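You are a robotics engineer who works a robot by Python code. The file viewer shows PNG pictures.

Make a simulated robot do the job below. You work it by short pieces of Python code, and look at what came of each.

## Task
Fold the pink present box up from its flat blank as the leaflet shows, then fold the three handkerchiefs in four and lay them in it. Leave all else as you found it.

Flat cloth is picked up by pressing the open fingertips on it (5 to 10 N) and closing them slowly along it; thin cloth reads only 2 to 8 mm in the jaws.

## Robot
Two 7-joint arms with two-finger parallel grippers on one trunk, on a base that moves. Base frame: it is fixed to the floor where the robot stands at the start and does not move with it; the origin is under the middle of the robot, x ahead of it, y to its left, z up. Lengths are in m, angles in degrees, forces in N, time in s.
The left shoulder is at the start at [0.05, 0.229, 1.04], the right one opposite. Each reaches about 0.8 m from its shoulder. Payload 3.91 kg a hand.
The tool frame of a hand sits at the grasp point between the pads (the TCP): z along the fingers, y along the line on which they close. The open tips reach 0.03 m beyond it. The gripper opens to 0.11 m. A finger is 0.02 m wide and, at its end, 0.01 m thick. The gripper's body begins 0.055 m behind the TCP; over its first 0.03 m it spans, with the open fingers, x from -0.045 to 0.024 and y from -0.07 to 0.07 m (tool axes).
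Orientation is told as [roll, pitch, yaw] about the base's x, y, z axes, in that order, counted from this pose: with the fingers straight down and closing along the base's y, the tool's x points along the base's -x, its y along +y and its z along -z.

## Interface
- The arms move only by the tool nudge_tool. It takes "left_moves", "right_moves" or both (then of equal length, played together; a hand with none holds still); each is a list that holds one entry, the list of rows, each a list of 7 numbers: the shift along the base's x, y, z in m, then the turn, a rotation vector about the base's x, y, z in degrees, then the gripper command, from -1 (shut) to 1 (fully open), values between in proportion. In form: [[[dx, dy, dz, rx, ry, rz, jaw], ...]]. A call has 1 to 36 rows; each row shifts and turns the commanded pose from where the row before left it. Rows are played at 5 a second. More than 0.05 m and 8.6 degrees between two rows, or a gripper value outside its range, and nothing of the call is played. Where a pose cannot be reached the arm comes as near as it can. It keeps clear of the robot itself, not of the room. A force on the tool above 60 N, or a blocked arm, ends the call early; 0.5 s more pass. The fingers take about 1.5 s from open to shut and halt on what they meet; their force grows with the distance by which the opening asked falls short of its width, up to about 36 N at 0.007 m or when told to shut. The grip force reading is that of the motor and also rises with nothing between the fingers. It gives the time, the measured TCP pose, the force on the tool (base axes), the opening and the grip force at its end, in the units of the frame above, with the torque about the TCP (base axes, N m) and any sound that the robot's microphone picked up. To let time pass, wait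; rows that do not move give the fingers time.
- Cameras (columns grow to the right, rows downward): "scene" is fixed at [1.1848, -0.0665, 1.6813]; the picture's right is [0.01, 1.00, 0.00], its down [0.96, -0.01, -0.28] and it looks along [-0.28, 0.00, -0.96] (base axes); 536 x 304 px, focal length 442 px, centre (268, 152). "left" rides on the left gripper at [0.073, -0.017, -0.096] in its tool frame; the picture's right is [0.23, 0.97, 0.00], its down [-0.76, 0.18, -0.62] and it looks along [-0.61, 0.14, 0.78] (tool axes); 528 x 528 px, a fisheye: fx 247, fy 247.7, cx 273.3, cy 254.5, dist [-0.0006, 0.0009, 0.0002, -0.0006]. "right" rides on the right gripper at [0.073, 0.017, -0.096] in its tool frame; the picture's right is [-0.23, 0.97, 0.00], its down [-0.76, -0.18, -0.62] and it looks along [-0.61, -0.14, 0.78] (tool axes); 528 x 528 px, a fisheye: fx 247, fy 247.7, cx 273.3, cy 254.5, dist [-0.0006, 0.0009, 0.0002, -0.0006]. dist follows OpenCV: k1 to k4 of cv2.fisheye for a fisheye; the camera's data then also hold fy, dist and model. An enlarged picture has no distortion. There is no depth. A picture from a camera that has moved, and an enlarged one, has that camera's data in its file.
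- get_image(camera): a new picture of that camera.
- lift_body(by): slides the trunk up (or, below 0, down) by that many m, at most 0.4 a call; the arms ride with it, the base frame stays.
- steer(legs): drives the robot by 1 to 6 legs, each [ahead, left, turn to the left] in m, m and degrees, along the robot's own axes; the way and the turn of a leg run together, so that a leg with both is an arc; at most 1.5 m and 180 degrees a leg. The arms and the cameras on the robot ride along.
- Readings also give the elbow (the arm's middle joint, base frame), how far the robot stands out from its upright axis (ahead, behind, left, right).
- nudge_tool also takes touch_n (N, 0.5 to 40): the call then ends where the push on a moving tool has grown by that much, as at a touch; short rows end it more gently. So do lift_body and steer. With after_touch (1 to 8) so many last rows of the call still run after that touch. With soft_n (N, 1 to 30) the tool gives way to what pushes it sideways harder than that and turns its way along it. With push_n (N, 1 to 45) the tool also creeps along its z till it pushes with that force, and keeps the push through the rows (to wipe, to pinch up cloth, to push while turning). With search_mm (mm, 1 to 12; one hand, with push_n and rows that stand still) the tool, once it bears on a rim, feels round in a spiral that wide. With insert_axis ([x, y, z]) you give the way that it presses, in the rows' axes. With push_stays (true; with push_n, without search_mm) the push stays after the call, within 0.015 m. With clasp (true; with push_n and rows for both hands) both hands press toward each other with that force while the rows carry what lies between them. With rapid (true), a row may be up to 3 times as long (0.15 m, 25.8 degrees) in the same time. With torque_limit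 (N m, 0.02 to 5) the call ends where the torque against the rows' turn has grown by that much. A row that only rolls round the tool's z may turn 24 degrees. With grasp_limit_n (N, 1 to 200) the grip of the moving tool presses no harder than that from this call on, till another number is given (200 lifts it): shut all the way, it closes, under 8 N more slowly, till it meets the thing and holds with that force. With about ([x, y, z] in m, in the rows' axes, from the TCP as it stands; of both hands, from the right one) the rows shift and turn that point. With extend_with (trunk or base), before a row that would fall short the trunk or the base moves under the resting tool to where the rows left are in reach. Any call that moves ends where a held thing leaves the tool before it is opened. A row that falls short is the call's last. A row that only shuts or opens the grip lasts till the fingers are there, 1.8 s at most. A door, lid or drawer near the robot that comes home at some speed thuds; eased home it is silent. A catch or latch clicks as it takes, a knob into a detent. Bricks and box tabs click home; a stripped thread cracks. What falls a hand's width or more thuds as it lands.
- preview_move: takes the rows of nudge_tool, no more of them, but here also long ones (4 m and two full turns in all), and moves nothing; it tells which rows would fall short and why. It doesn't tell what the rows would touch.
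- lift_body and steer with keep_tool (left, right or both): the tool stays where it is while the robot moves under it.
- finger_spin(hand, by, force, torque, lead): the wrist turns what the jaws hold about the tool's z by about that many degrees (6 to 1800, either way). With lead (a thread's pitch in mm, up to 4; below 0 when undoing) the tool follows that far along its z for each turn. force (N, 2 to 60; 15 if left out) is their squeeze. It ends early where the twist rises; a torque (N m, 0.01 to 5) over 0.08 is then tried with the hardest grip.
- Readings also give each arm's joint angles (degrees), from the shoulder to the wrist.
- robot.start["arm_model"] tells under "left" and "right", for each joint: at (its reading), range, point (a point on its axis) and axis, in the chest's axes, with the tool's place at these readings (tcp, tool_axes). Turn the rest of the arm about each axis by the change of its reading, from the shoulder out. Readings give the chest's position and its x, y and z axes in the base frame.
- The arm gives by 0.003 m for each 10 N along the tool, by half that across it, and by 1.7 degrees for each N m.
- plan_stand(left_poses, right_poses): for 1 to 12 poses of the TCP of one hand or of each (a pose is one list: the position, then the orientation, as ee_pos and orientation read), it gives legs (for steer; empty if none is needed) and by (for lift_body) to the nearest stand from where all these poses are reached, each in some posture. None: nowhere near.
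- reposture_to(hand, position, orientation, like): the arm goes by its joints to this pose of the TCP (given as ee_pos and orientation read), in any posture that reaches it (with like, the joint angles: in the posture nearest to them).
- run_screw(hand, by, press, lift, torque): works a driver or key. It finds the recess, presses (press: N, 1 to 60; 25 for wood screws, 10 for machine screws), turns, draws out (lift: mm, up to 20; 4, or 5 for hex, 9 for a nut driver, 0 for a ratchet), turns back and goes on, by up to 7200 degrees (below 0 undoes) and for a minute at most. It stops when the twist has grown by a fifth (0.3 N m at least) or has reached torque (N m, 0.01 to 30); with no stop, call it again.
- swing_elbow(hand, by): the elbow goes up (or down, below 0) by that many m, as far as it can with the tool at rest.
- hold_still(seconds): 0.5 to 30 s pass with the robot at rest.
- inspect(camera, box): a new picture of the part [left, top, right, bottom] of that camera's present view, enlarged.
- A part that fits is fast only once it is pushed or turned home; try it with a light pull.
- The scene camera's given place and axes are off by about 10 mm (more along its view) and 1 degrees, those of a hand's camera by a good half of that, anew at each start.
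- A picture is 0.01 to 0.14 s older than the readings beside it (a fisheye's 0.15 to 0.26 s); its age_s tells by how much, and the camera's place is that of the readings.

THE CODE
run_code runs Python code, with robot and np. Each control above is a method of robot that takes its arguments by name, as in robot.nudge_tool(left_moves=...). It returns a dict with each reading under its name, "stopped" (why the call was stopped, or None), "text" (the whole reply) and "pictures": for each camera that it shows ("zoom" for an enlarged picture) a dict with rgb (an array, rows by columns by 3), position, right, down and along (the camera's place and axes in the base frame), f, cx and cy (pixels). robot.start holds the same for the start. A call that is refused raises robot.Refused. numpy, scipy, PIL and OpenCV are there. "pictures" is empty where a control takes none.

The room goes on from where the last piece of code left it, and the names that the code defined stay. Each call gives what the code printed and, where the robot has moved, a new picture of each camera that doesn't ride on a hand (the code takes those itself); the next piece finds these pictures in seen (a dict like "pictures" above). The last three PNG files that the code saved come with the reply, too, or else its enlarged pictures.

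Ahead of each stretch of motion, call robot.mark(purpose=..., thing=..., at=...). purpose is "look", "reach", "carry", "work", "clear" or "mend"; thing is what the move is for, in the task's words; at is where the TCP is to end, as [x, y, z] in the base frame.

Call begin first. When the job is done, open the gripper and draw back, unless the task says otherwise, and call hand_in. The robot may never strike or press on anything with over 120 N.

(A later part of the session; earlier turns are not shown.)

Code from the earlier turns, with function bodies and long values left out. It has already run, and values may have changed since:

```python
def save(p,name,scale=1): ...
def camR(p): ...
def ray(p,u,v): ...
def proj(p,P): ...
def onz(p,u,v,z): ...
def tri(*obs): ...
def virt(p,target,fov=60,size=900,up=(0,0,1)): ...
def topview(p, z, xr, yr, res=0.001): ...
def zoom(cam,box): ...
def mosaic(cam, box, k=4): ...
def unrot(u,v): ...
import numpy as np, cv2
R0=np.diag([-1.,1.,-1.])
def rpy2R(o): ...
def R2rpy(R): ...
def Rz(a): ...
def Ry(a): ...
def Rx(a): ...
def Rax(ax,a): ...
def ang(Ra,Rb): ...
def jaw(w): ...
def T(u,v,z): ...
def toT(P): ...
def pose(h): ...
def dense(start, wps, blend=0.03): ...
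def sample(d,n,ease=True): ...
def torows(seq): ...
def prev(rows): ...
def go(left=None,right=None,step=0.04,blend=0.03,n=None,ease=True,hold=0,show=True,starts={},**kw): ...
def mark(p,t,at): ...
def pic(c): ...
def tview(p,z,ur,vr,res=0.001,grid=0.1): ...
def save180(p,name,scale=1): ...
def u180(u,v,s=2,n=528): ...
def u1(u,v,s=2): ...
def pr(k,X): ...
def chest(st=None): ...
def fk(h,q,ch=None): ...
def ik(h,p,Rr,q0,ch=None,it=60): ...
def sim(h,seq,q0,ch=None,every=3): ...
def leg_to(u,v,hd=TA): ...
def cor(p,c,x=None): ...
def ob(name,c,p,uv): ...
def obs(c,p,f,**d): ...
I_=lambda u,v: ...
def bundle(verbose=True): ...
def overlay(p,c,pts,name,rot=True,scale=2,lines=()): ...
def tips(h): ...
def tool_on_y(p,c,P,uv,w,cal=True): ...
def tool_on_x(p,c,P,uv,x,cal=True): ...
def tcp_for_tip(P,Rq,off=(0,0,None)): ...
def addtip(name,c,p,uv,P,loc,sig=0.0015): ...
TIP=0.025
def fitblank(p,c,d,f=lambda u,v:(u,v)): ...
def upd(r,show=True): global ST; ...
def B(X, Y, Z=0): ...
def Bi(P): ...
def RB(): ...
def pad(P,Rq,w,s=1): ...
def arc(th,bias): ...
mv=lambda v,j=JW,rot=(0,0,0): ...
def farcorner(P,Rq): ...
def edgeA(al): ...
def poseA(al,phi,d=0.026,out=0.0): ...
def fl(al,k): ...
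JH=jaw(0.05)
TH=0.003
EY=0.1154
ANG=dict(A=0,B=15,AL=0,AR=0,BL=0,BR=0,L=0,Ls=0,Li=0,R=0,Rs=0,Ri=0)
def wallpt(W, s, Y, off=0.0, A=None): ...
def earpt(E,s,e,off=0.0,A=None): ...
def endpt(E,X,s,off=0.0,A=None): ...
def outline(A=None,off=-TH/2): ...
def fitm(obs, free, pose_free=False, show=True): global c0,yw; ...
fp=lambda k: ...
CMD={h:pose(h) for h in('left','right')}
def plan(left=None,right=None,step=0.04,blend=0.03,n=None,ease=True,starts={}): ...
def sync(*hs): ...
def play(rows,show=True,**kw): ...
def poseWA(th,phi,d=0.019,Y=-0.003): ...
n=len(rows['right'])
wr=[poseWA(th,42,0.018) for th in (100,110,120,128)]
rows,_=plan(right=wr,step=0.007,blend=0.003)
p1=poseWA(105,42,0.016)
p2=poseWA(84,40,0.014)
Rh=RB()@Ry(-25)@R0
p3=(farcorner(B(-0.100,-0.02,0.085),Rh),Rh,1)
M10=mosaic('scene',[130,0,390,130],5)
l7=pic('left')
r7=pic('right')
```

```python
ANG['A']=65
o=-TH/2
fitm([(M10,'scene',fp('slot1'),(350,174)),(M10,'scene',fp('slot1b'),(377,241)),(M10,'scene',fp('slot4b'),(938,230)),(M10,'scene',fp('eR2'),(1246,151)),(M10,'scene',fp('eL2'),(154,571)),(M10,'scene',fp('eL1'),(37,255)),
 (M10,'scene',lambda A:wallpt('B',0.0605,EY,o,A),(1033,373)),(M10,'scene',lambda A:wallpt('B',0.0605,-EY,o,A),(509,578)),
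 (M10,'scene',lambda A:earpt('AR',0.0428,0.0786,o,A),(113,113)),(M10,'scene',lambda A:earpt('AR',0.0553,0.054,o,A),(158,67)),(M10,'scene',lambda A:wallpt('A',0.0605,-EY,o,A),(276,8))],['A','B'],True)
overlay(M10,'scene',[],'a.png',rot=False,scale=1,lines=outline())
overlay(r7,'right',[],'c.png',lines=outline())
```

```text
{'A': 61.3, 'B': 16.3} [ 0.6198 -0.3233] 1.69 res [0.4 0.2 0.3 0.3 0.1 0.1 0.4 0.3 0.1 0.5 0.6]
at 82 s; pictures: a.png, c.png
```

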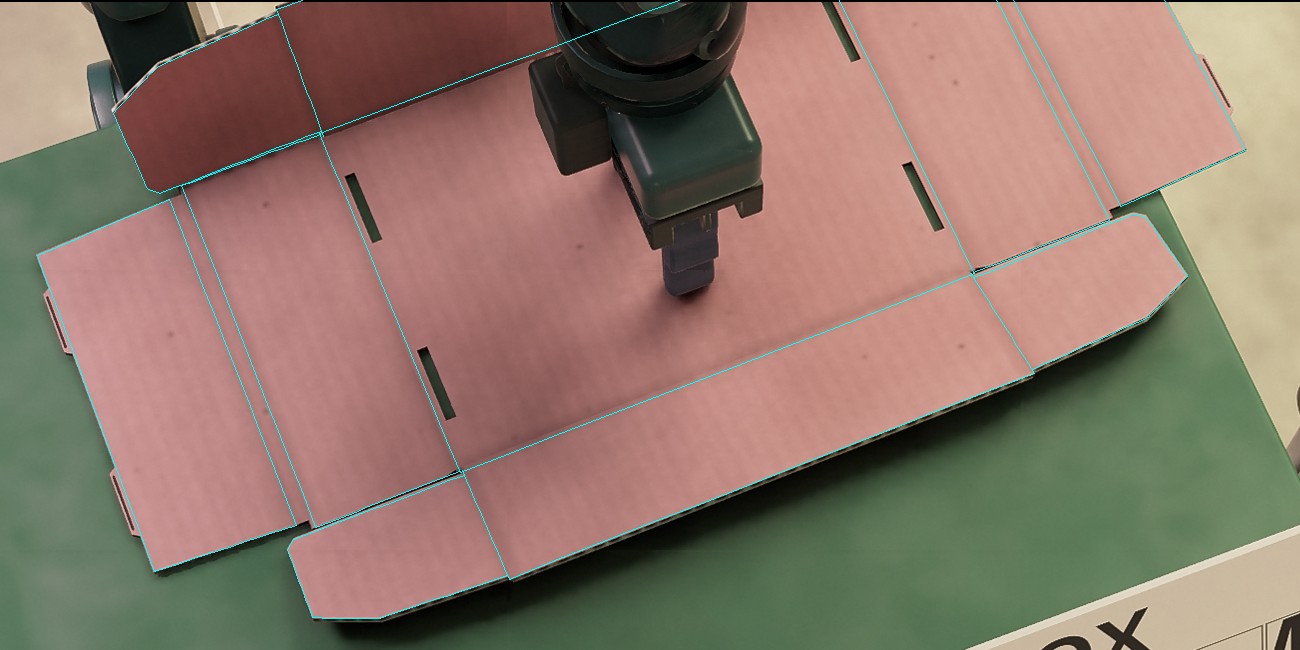

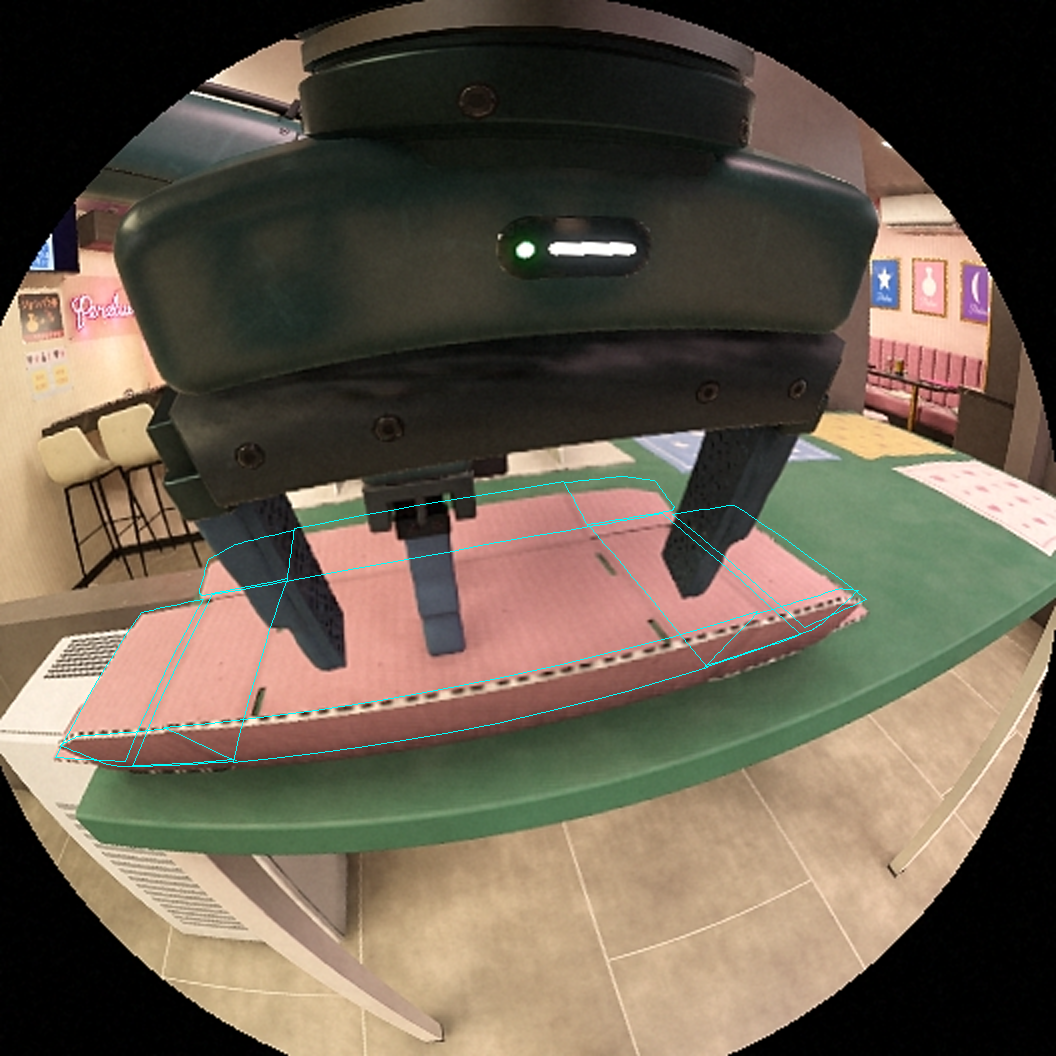

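```python
def poseWA2(th,phi,rf,Y=-0.003):
    # far tip corner at radius rf; past the flat contact the near corner rolls on
    Rq=RB()@Ry(-phi)@R0; A=dict(ANG,A=th)
    if th<=180-phi: return (farcorner(B(*wallpt('A',rf,Y,TH/2,A)),Rq),Rq,1)
    return (B(*wallpt('A',rf-0.02,Y,TH/2,A))-Rq@np.array([0.01,0,TIP]),Rq,1)
Rq=RB()@Ry(-35)@R0
wr=[(farcorner(B(-0.128,-0.008,0.068),Rq),Rq,1)]+[poseWA2(th,42,0.051) for th in (54,62,70,80,90,100,110,120,128)]
rows,_=plan(right=wr,step=0.012,blend=0.004); print(len(rows['right']),prev(rows))
mark('work','pink box: crease the near long wall over',wr[-1][0])
r=play(rows)
l7=pic('left'); save180(l7,'b.png',2)
```

```text
16 every row is in reach
t 85.8 stopped: None
  left T [ 0.6339 -0.3228  0.8344] ori [0.4, 0.0, -68.8] F [ 3.5  1.8 15.3] M [-0.01 -0.07  0.07] w 0.0499 g 0.0 q [  84   15 -115   81   88  -63  -21]
  right T [ 0.5385 -0.3286  0.8625] ori [-0.1, -42.0, 22.6] F [-5.3 -0.3  1. ] M [ 0.02 -0.04  0.17] w 0.1099 g 0.1 q [  88   -6 -127  108 -142   81  -48]
  cmd-meas mm {'left': [-0.7, 0.4, -8.9], 'right': [1.9, -0.0, -0.5]}
at 86 s; pictures: scene, b.png
```

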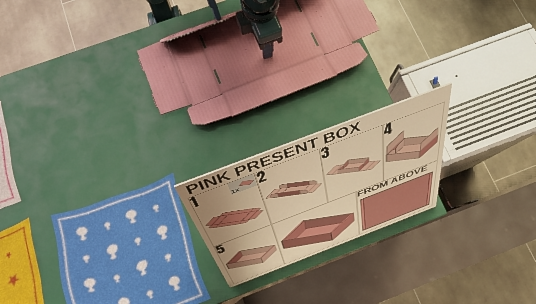

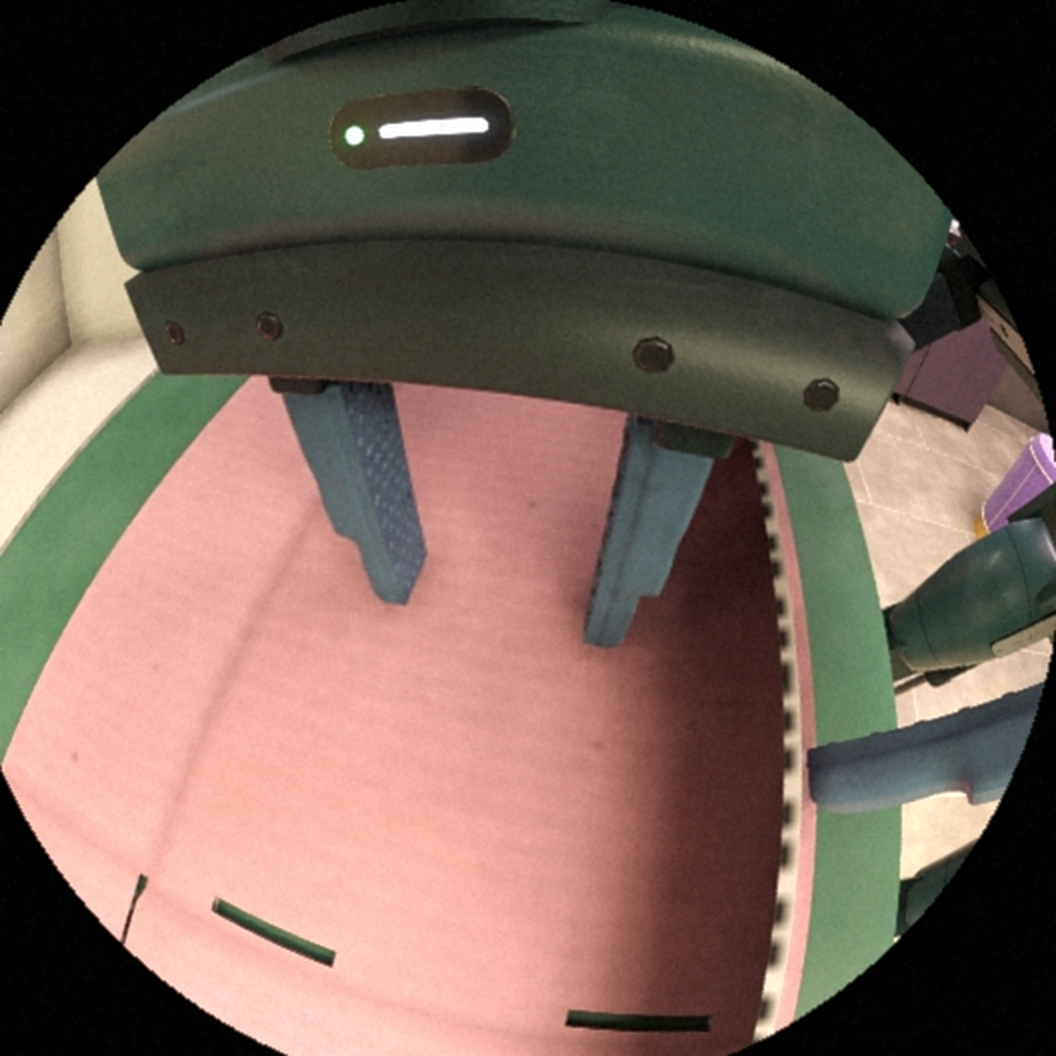

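```python
wr=[poseWA2(th,42,0.051) for th in (134,138,143,148)]
rows,_=plan(right=wr,step=0.005,blend=0.002); print(len(rows['right']),prev(rows))
r=play(rows)
l7=pic('left'); save180(l7,'b.png',2)
```

```text
5 every row is in reach
t 87.0 stopped: None
  left T [ 0.6339 -0.3228  0.8344] ori [0.4, 0.1, -68.8] F [ 4.9  1.8 14.6] M [-0.01 -0.03  0.05] w 0.0499 g 0.1 q [  84   15 -115   81   88  -63  -21]
  right T [ 0.5453 -0.3284  0.8564] ori [0.1, -42.0, 22.6] F [-10.5  -3.5   9.6] M [0.1  0.07 0.2 ] w 0.1097 g 0.1 q [  87   -6 -128  107 -143   80  -48]
  cmd-meas mm {'left': [-0.7, 0.4, -8.9], 'right': [5.2, 0.0, -4.4]}
at 87 s; pictures: scene, b.png
```

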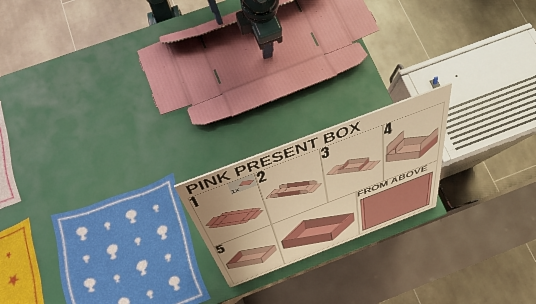

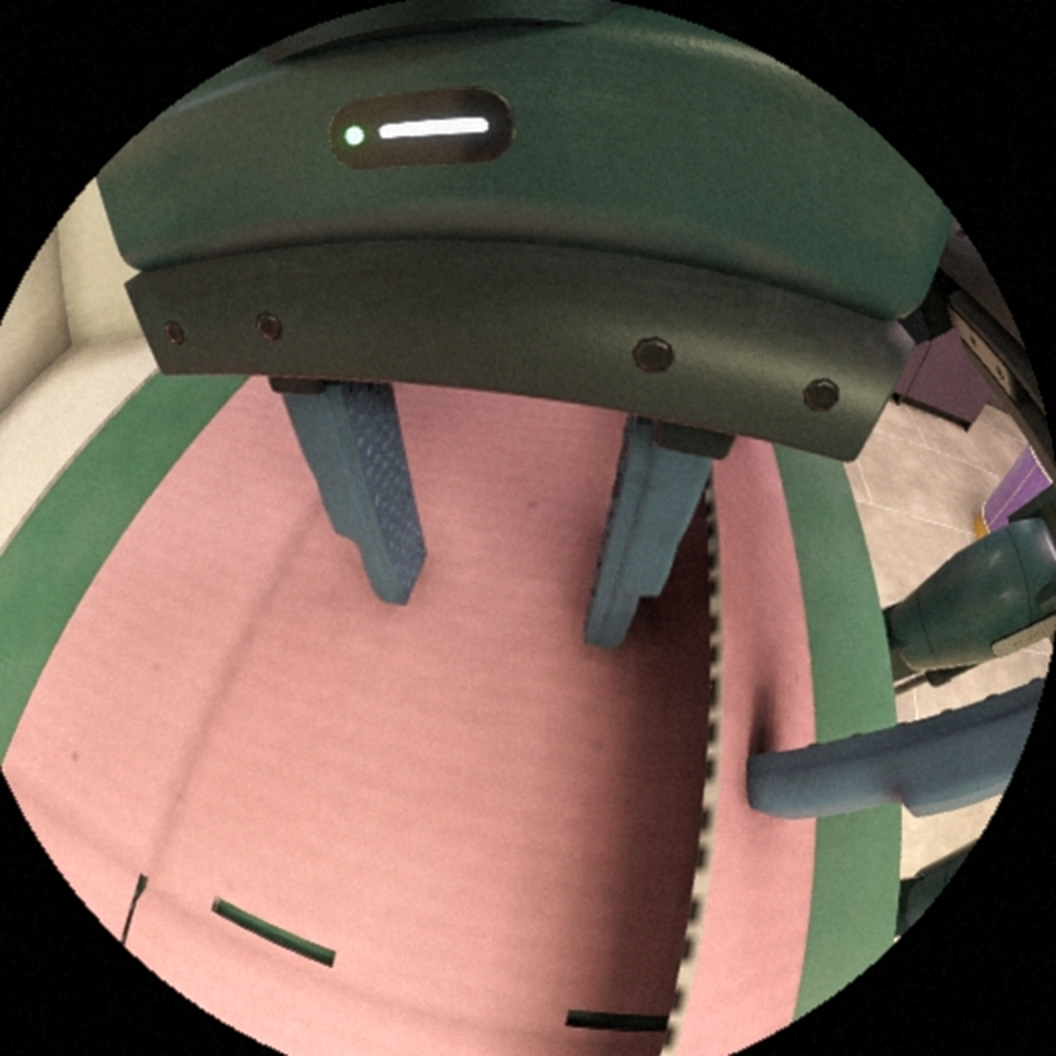

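```python
M11=mosaic('scene',[130,0,390,130],5); save(M11,'a.png')
r7=pic('right'); save180(r7,'c.png',2)
```

```text
at 88 s; pictures: a.png, c.png
```

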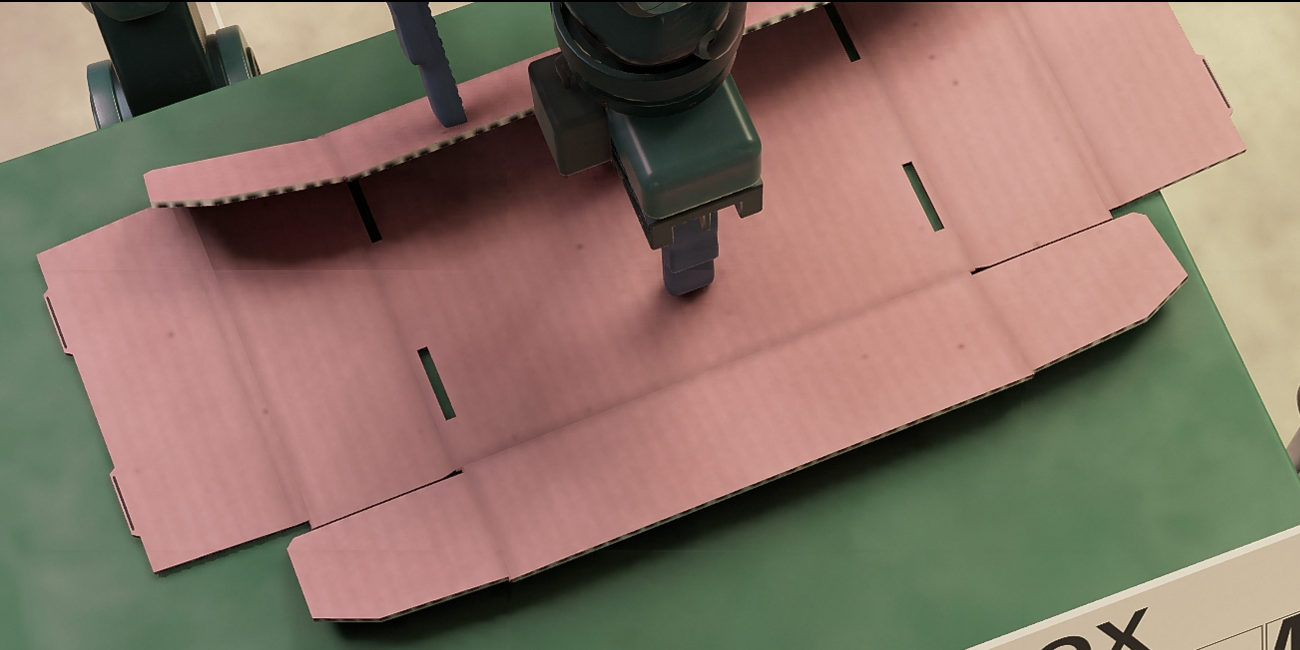

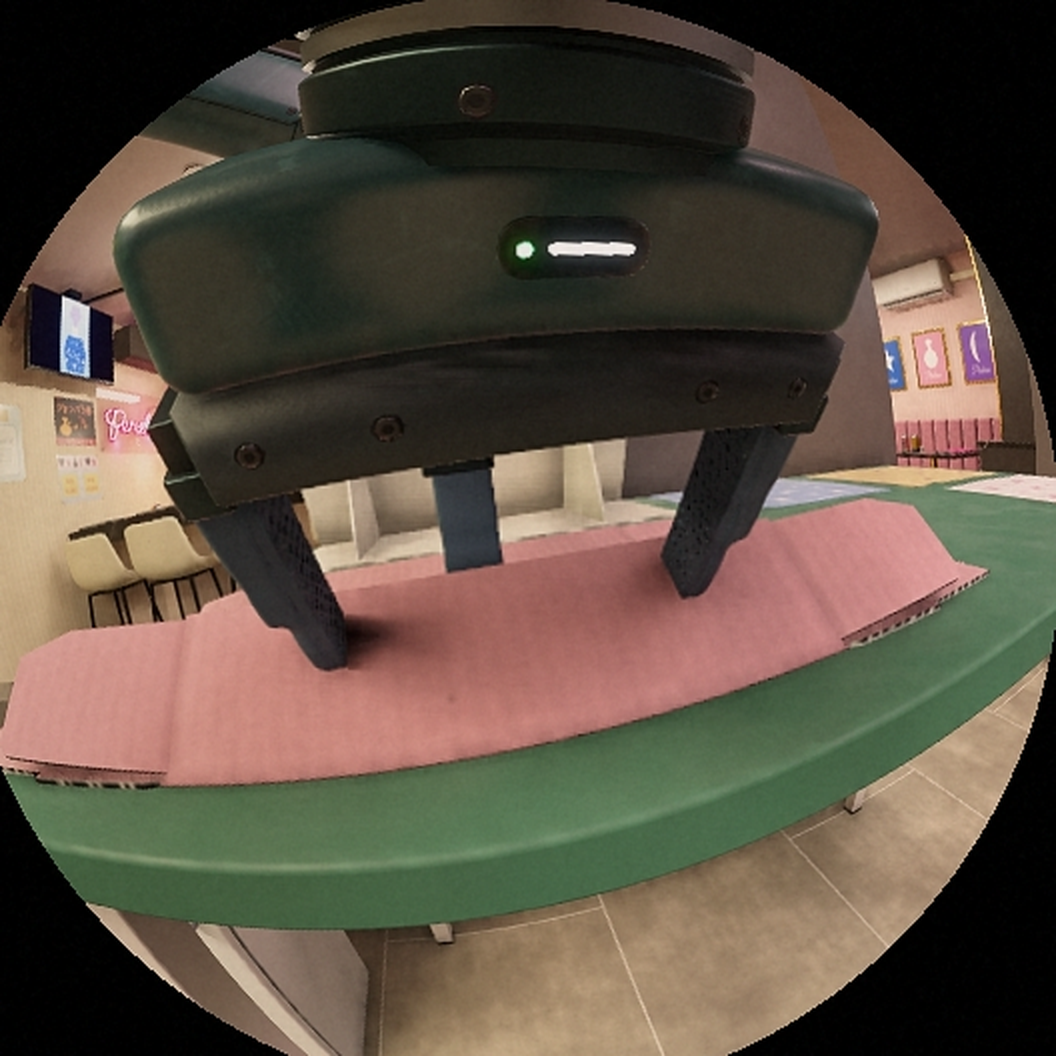

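```python
ANG['A']=140; ANG['AR']=-8
fitm([(M11,'scene',lambda A:wallpt('A',0.0605,-EY,0,A),(352,179)),(M11,'scene',lambda A:earpt('AR',0.0428,0.0786,0,A),(151,206)),(M11,'scene',lambda A:earpt('AR',0.0553,0.054,0,A),(212,204))],['A','AR'])
for i in range(2):
    r=upd(robot.hold_still(seconds=2.0))
```

```text
{'A': 142.0, 'AR': -8.8} [ 0.6198 -0.3233] 1.69 res [2.6 0.3 1. ]
t 89.6 stopped: None
  left T [ 0.6339 -0.3228  0.8344] ori [0.4, 0.1, -68.8] F [ 4.6  1.9 14.5] M [-0.03 -0.08  0.06] w 0.0499 g 0.0 q [  84   15 -115   81   88  -63  -21]
  right T [ 0.5462 -0.3282  0.8555] ori [0.1, -41.9, 22.5] F [-9.5 -2.1  8.7] M [0.09 0.07 0.21] w 0.1097 g 0.1 q [  87   -6 -128  107 -143   79  -49]
t 91.6 stopped: None
  left T [ 0.634  -0.3228  0.8344] ori [0.4, 0.0, -68.8] F [ 4.9  1.7 14.4] M [ 0.01 -0.04  0.05] w 0.0499 g 0.0 q [  84   15 -115   81   88  -63  -21]
  right T [ 0.5463 -0.3281  0.8555] ori [0.1, -41.9, 22.5] F [-9.5 -1.9  8.8] M [0.09 0.09 0.21] w 0.1097 g 0.1 q [  87   -6 -128  107 -143   79  -49]
at 92 s; pictures: scene
```

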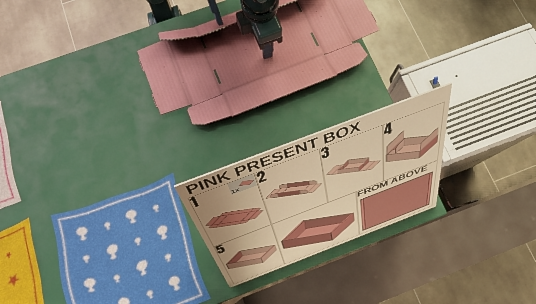

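```python
Rh=RB()@Rx(0.4)@Ry(-22)@R0
def nearcorner(P,Rq): return np.asarray(P)-Rq@np.array([0.01,0,TIP])
hold=nearcorner(B(-0.05,0.0,0.0031),Rh)
wr=[poseWA2(130,42,0.051),poseWA2(112,41,0.053),poseWA2(95,39,0.057),poseWA2(82,36,0.064)]
mark('clear','pink box: near long wall',wr[-1][0])
r=go(right=wr,step=0.016,blend=0.006,show=False)
def poseWB(th,lean,w,d=0.0125,bias=0.0,Y=0.01):
    Rq=RB()@Ry(lean)@Rz(-90)@R0; A=dict(ANG,B=th)
    P=B(*wallpt('B',0.0605,Y,TH/2,A))+d*Rq[:,2] if th<=90-lean else B(*wallpt('B',0.0605-d,Y,TH/2,A))
    return (pad(P+RB()@np.array([-bias,0,0]),Rq,w),Rq,jaw(w))
s0B=poseWB(16.3,5,0.065,bias=-0.007)
pl=CMD['left'][0]
wl=[(pl+np.array([0,0,0.035]),None,None),(s0B[0]+np.array([0,0,0.028]),s0B[1],s0B[2]),s0B]
wr=[(nearcorner(B(-0.10,0,0.078),RB()@Ry(-30)@R0),RB()@Ry(-30)@R0,1),(hold+RB()@np.array([-0.018,0,0.06]),Rh,1),(hold+np.array([0,0,0.001]),Rh,1)]
rows,seqs=plan(left=wl,right=wr,step=0.02,blend=0.012); t=prev(rows); print(len(rows['left']),t)
for a,b in zip(seqs['left'],seqs['right']): print((Bi(a[0]+a[1]@np.array([0,-0.075,-0.055]))*1000).round(0),(Bi(b[0]+b[1]@np.array([-0.045,0,-0.055]))*1000).round(0),(Bi(b[0]+b[1]@np.array([0.01,0,TIP]))*1000).round(0))
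M11=mosaic('scene',[130,0,390,130],5); save(M11,'a.png')
```

```text
11 every row is in reach
[-62.   2.  73.] [-115.   -3.  150.] [-112.   -3.   53.]
[-62.   2.  79.] [-111.   -3.  154.] [-110.   -3.   57.]
[-62.   2.  93.] [-104.   -2.  162.] [-106.   -2.   65.]
[-57.   2. 108.] [-94.  -0. 173.] [-101.   -0.   76.]
[-38.   3. 111.] [-79.  -0. 170.] [-91.  -0.  74.]
[-19.   5. 113.] [-64.  -0. 164.] [-80.   0.  69.]
[  0.   6. 116.] [-49.  -1. 158.] [-70.   0.  63.]
[ 19.   8. 118.] [-43.  -1. 145.] [-64.  -0.  50.]
[ 39.   9. 120.] [-38.  -1. 130.] [-60.   0.  35.]
[ 50.  10. 114.] [-34.  -1. 115.] [-55.  -0.  20.]
[ 50.  10. 100.] [-31.  -1. 104.] [-52.   0.   9.]
[50. 10. 94.] [-29.  -1.  99.] [-50.   0.   4.]
at 94 s; pictures: scene, a.png
```

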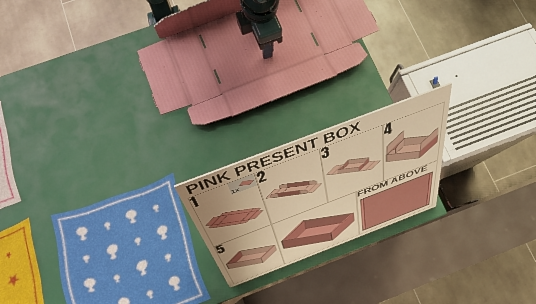

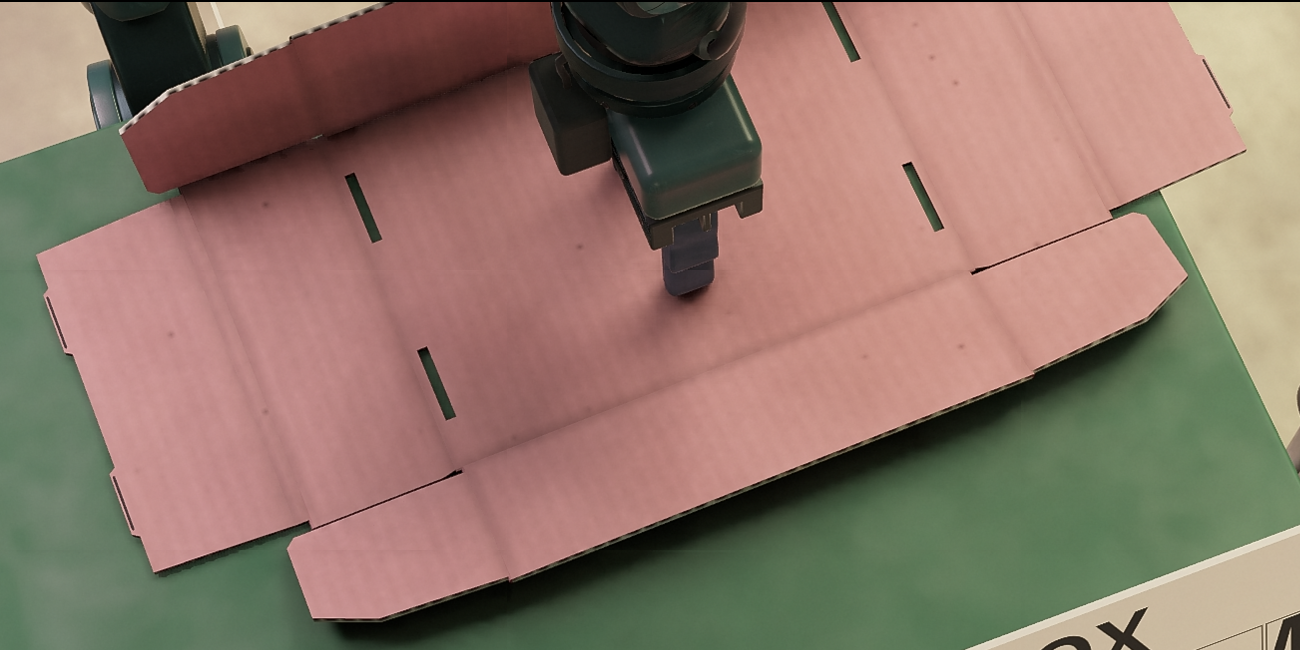

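```python
mark('reach','pink box: far long wall',s0B[0])
r=play(rows,show=False)
mark('work','pink box: hold the floor down',hold)
r=play({'right':[mv([0,0,-0.004],1),mv([0,0,-0.003],1)]})
M11=mosaic('scene',[130,0,390,130],5); ANG.update(A=70,AR=0); save(M11,'a.png')
ZL8=zoom('left',[190,180,400,320]); save180(ZL8,'b.png',2)
```

```text
t 97.6 stopped: None
  left T [ 0.7367 -0.3103  0.8411] ori [-5.2, 0.0, -68.1] F [ 0.3 -0.3  0.1] M [0.04 0.04 0.  ] w 0.0651 g 0.1 q [  78    1 -108   37  101  -74  -53]
  right T [ 0.5683 -0.3244  0.8377] ori [0.6, -22.2, 21.9] F [-2.9 -3.6 13.6] M [ 0.14 -0.07 -0.01] w 0.1097 g 0.0 q [  85    0 -120   96 -124   66  -71]
  cmd-meas mm {'left': [2.4, 0.5, -1.3], 'right': [1.5, -0.6, -6.2]}
at 98 s; pictures: scene, a.png, b.png
```

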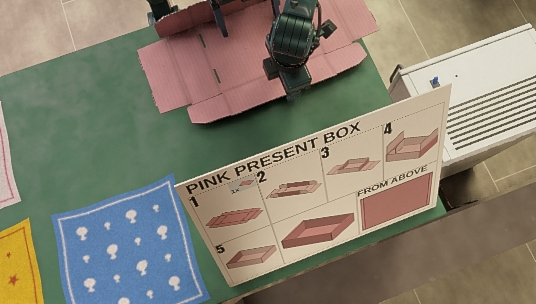

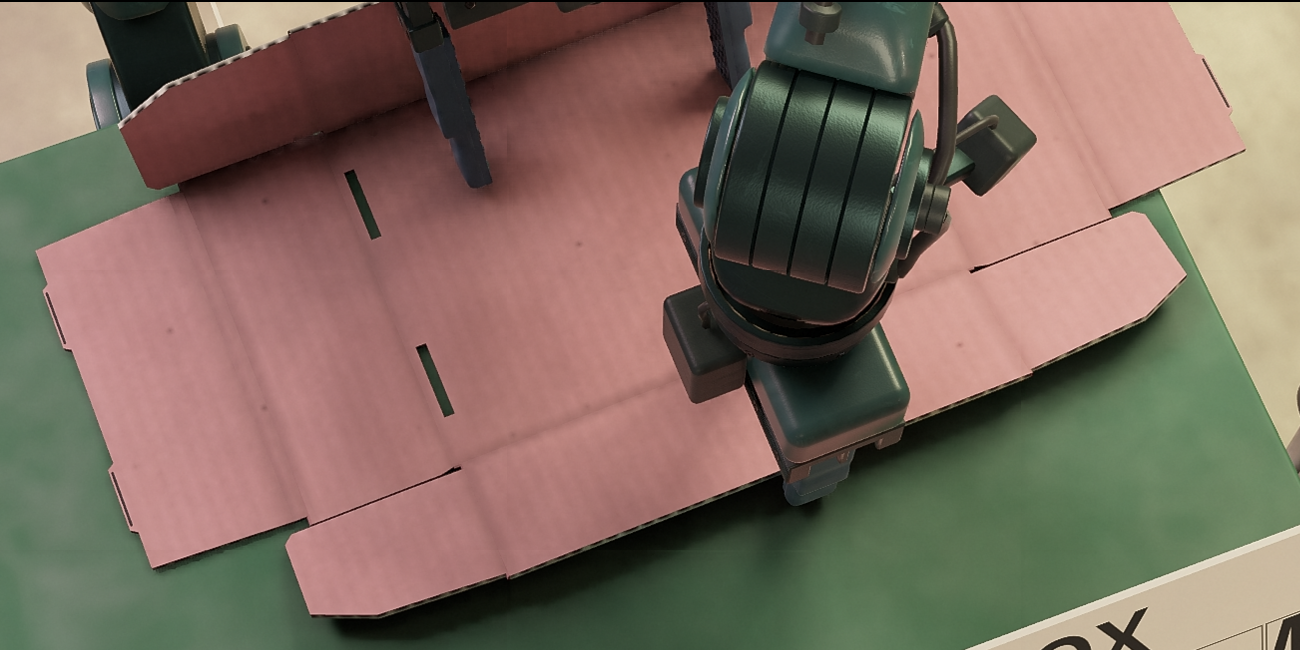

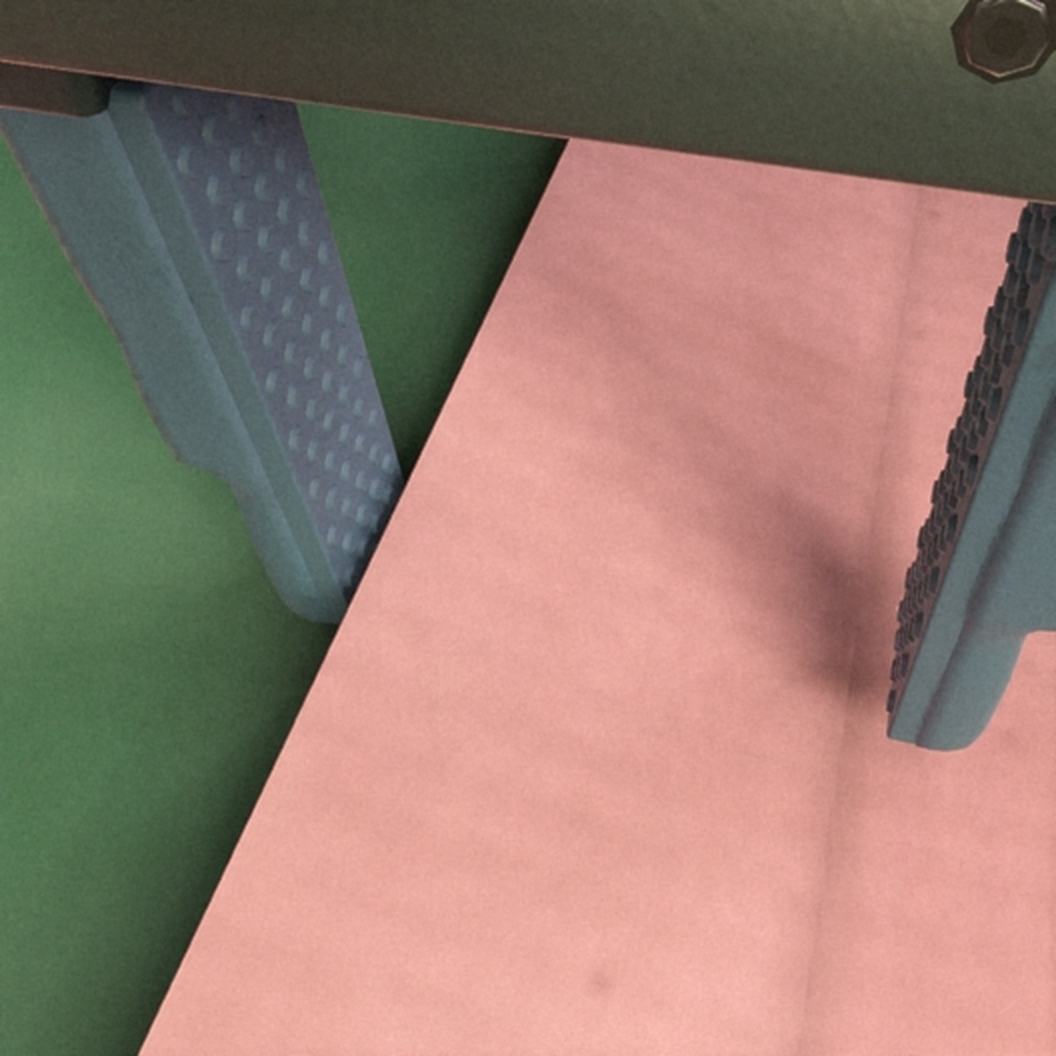

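```python
fitm([(M11,'scene',fp('slot1'),(349,171)),(M11,'scene',fp('slot1b'),(376,238)),(M11,'scene',fp('eR2'),(1245,150)),(M11,'scene',fp('eL2'),(153,568)),(M11,'scene',fp('eL1'),(36,252)),
 (M11,'scene',lambda A:earpt('AR',0.0428,0.0786,o,A),(119,128)),(M11,'scene',lambda A:earpt('AR',0.0553,0.054,o,A),(167,86)),(M11,'scene',lambda A:wallpt('A',0.0605,-EY,o,A),(289,33))],['A','AR'],True)
sync('left')
wl=[poseWB(16.5,5,0.065,d=0.011,bias=0.001)]+[poseWB(th,ln,w_,d=0.011,bias=b) for th,ln,w_,b in ((21,5,.065,.003),(28,6,.065,.004),(37,7,.065,.004),(48,9,.06,.004),(60,11,.055,.003),(72,13,.05,.002),(85,15,.045,.002),(98,18,.04,.002),(110,20,.04,.002),(122,22,.04,.002))]
rows,seqs=plan(left=wl,step=0.009,blend=0.003); n=len(rows['left']); t=prev(rows); print(n,t)
rows['right']=[mv([0,0,-0.002],1)]+[mv([0,0,0],1)]*(n-1)
mark('work','pink box: far long wall up and creased',wl[-1][0])
r=play(rows)
M12=mosaic('scene',[130,0,390,130],5); save(M12,'a.png')
l7=pic('left'); save180(l7,'b.png',2)
```

```text
{'A': 79.1, 'AR': -0.7} [ 0.6187 -0.3231] 1.57 res [0.1 0.4 0.1 0.1 0.4 0.2 0.3 0.4]
16 every row is in reach
t 101.3 stopped: None
  left T [ 0.6703 -0.3114  0.8839] ori [-21.6, 0.0, -68.0] F [4.7 0.4 1.1] M [ 0.04 -0.08 -0.01] w 0.0416 g 2.0 q [  82    7 -106   50  110  -88  -48]
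  right T [ 0.5669 -0.3243  0.8376] ori [0.7, -22.2, 21.9] F [-4.3 -2.5 18.1] M [0.15 0.02 0.02] w 0.1097 g 0.1 q [  85    0 -120   96 -124   66  -71]
  cmd-meas mm {'left': [-2.5, -0.4, -1.5], 'right': [2.8, -0.7, -8.1]}
at 101 s; pictures: scene, a.png, b.png
```

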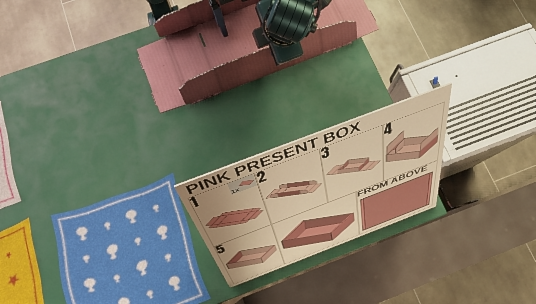

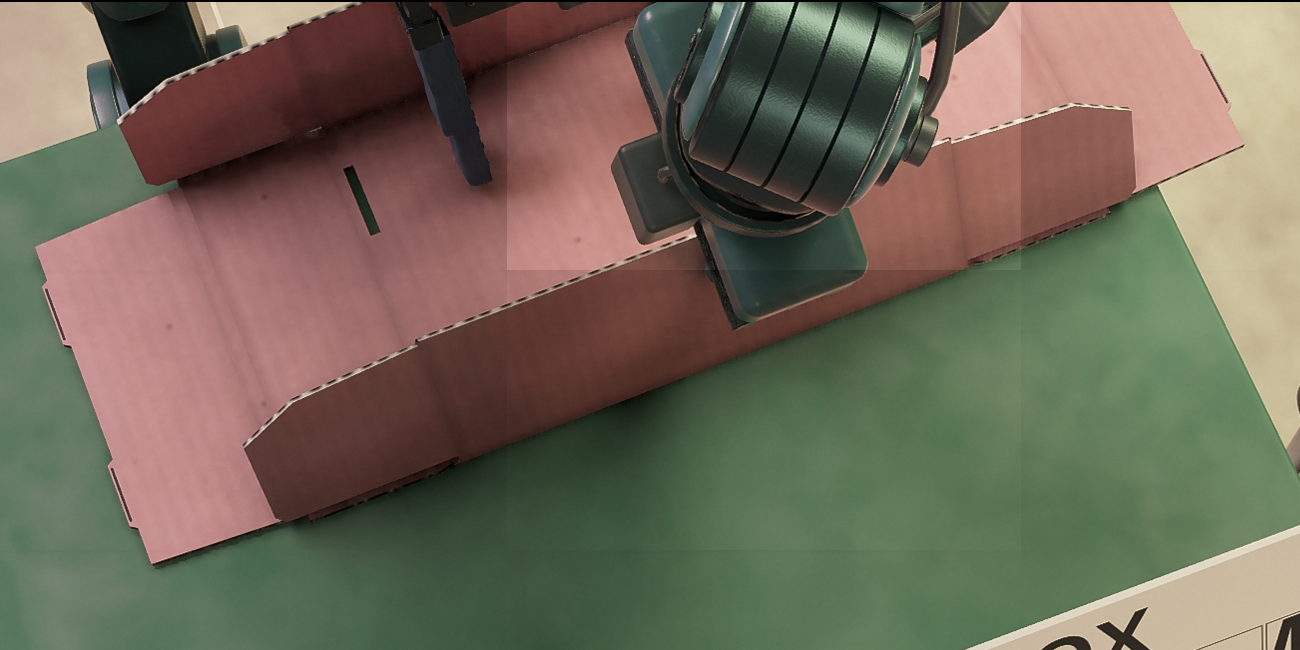

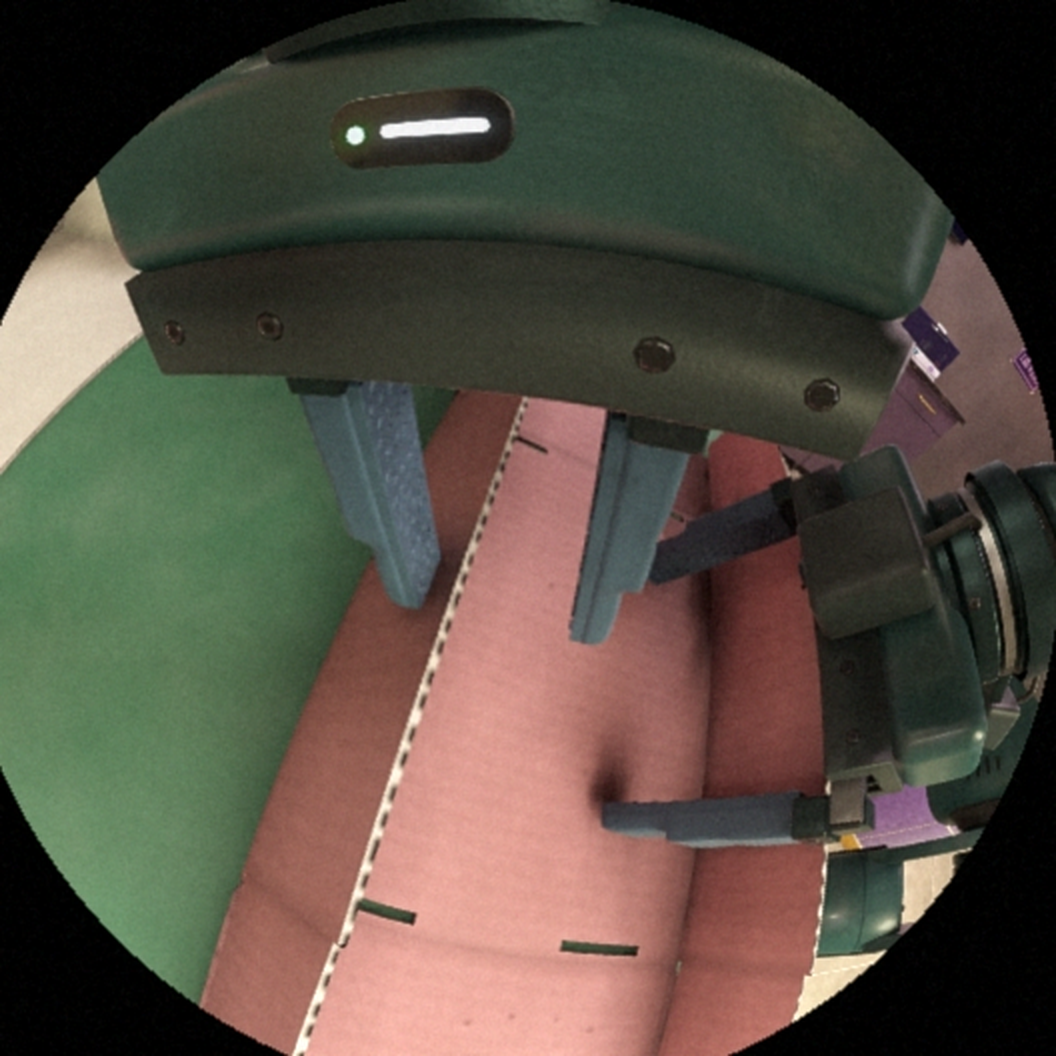

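```python
wl=[poseWB(th,22,0.04,d=0.011,bias=0.002) for th in (130,138,144,149)]
rows,seqs=plan(left=wl,step=0.006,blend=0.002); n=len(rows['left']); t=prev(rows); print(n,t)
rows['left']+=[mv([0,0,0],jaw(0.04))]*3
r=play(rows)
M12=mosaic('scene',[130,0,390,130],5); save(M12,'a.png')
l7=pic('left'); save180(l7,'b.png',2)
```

```text
6 every row is in reach
t 103.2 stopped: None
  left T [ 0.6549 -0.3119  0.8715] ori [-21.2, -0.1, -68.0] F [5.5 0.4 8.8] M [ 0.07 -0.15 -0.04] w 0.0414 g 0.9 q [  81    9 -106   56  109  -85  -45]
  right T [ 0.5668 -0.3243  0.8376] ori [0.7, -22.3, 21.9] F [-3.6 -2.2 17.2] M [0.16 0.   0.02] w 0.1097 g 0.0 q [  85    0 -120   96 -124   66  -71]
  cmd-meas mm {'left': [-3.8, -0.4, -5.0], 'right': [2.9, -0.7, -8.1]}
at 103 s; pictures: scene, a.png, b.png
```

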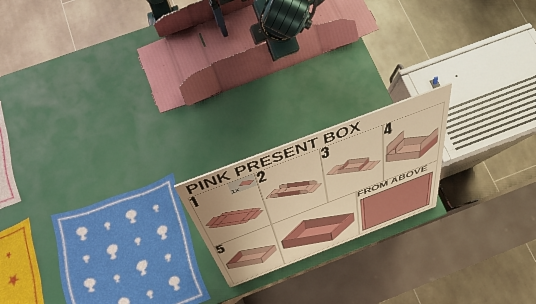

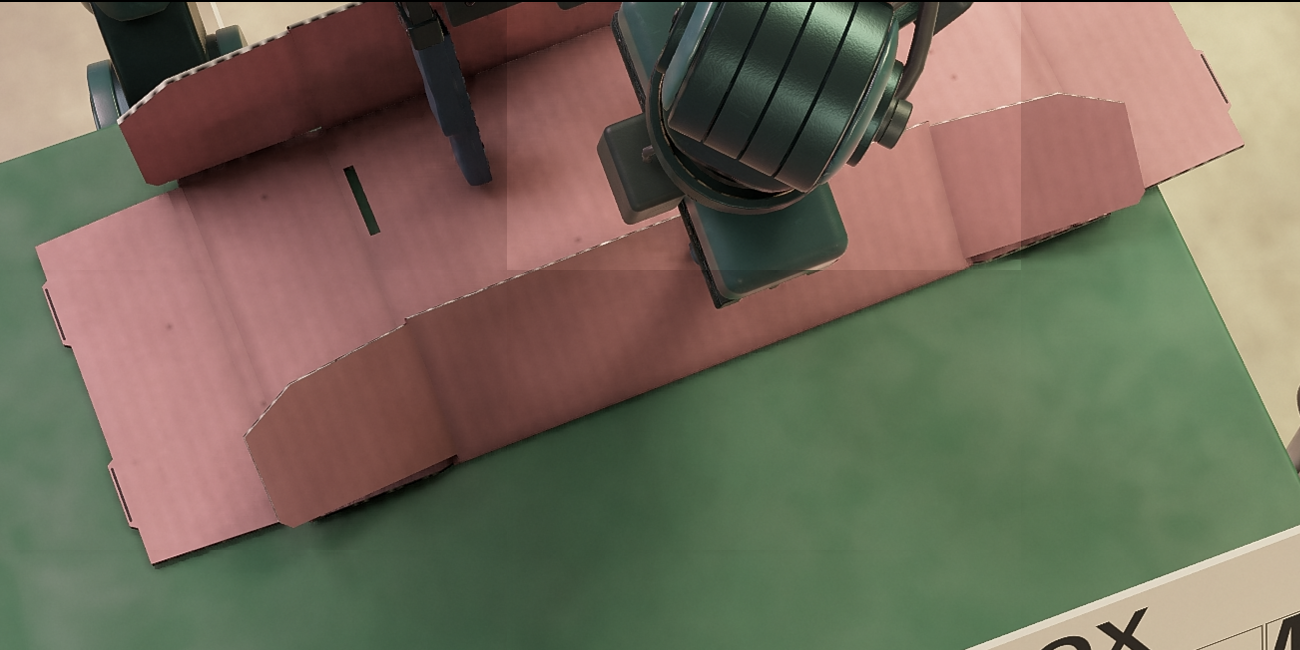

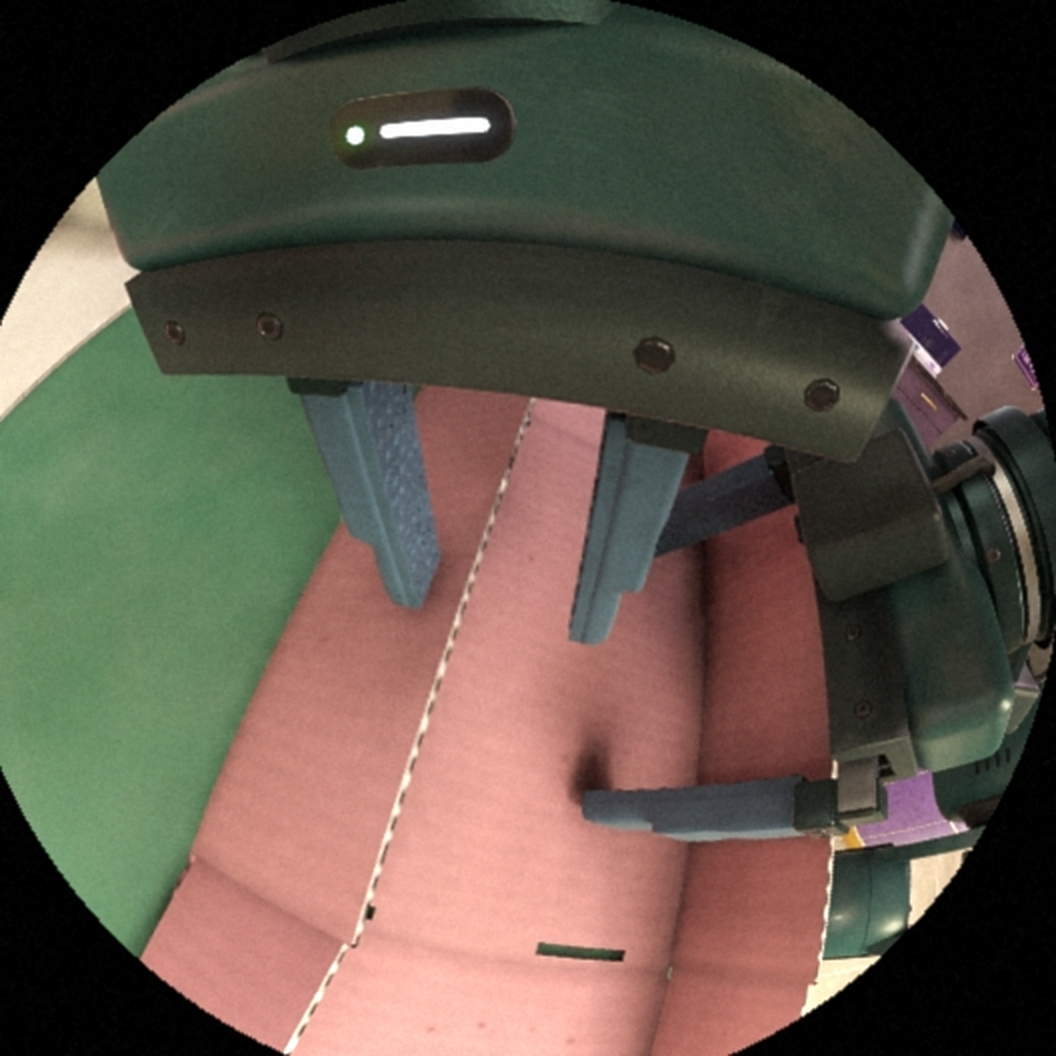

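```python
r=go(left=[poseWB(152.5,22,0.04,d=0.011,bias=0.002)],n=1,hold=3)
wl=[poseWB(th,ln,0.045,d=d_) for th,ln,d_ in ((135,22,.011),(115,19,.011),(97,15,.009),(82,11,.007),(72,8,.005))]
mark('clear','pink box: far long wall',wl[-1][0])
r=go(left=wl,step=0.016,blend=0.005)
M13=mosaic('scene',[130,0,390,130],5); save(M13,'a.png')
```

```text
t 104.3 stopped: None
  left T [ 0.6535 -0.312   0.8699] ori [-21.2, 0.0, -68.0] F [5.8 1.  9.9] M [ 0.06 -0.18 -0.03] w 0.0414 g 0.4 q [  81    9 -106   56  109  -85  -44]
  right T [ 0.5668 -0.3243  0.8376] ori [0.7, -22.3, 21.9] F [-3.8 -2.4 16.9] M [ 0.17 -0.04  0.02] w 0.1097 g 0.0 q [  85    0 -120   96 -124   66  -71]
  cmd-meas mm {'left': [-4.0, -0.3, -6.0], 'right': [2.9, -0.7, -8.1]}
t 107.0 stopped: None
  left T [ 0.7051 -0.3104  0.888 ] ori [-8.5, 0.1, -68.3] F [ 0.2 -0.3  0.2] M [0.03 0.03 0.  ] w 0.0444 g 0.0 q [  85    8 -108   54  103  -78  -45]
  right T [ 0.5668 -0.3243  0.8376] ori [0.7, -22.2, 21.9] F [-4.  -1.9 17.3] M [ 0.12 -0.    0.01] w 0.1097 g 0.0 q [  85    0 -120   96 -124   66  -71]
  cmd-meas mm {'left': [-0.5, -0.4, 1.0], 'right': [2.9, -0.7, -8.1]}
at 107 s; pictures: scene, a.png
```

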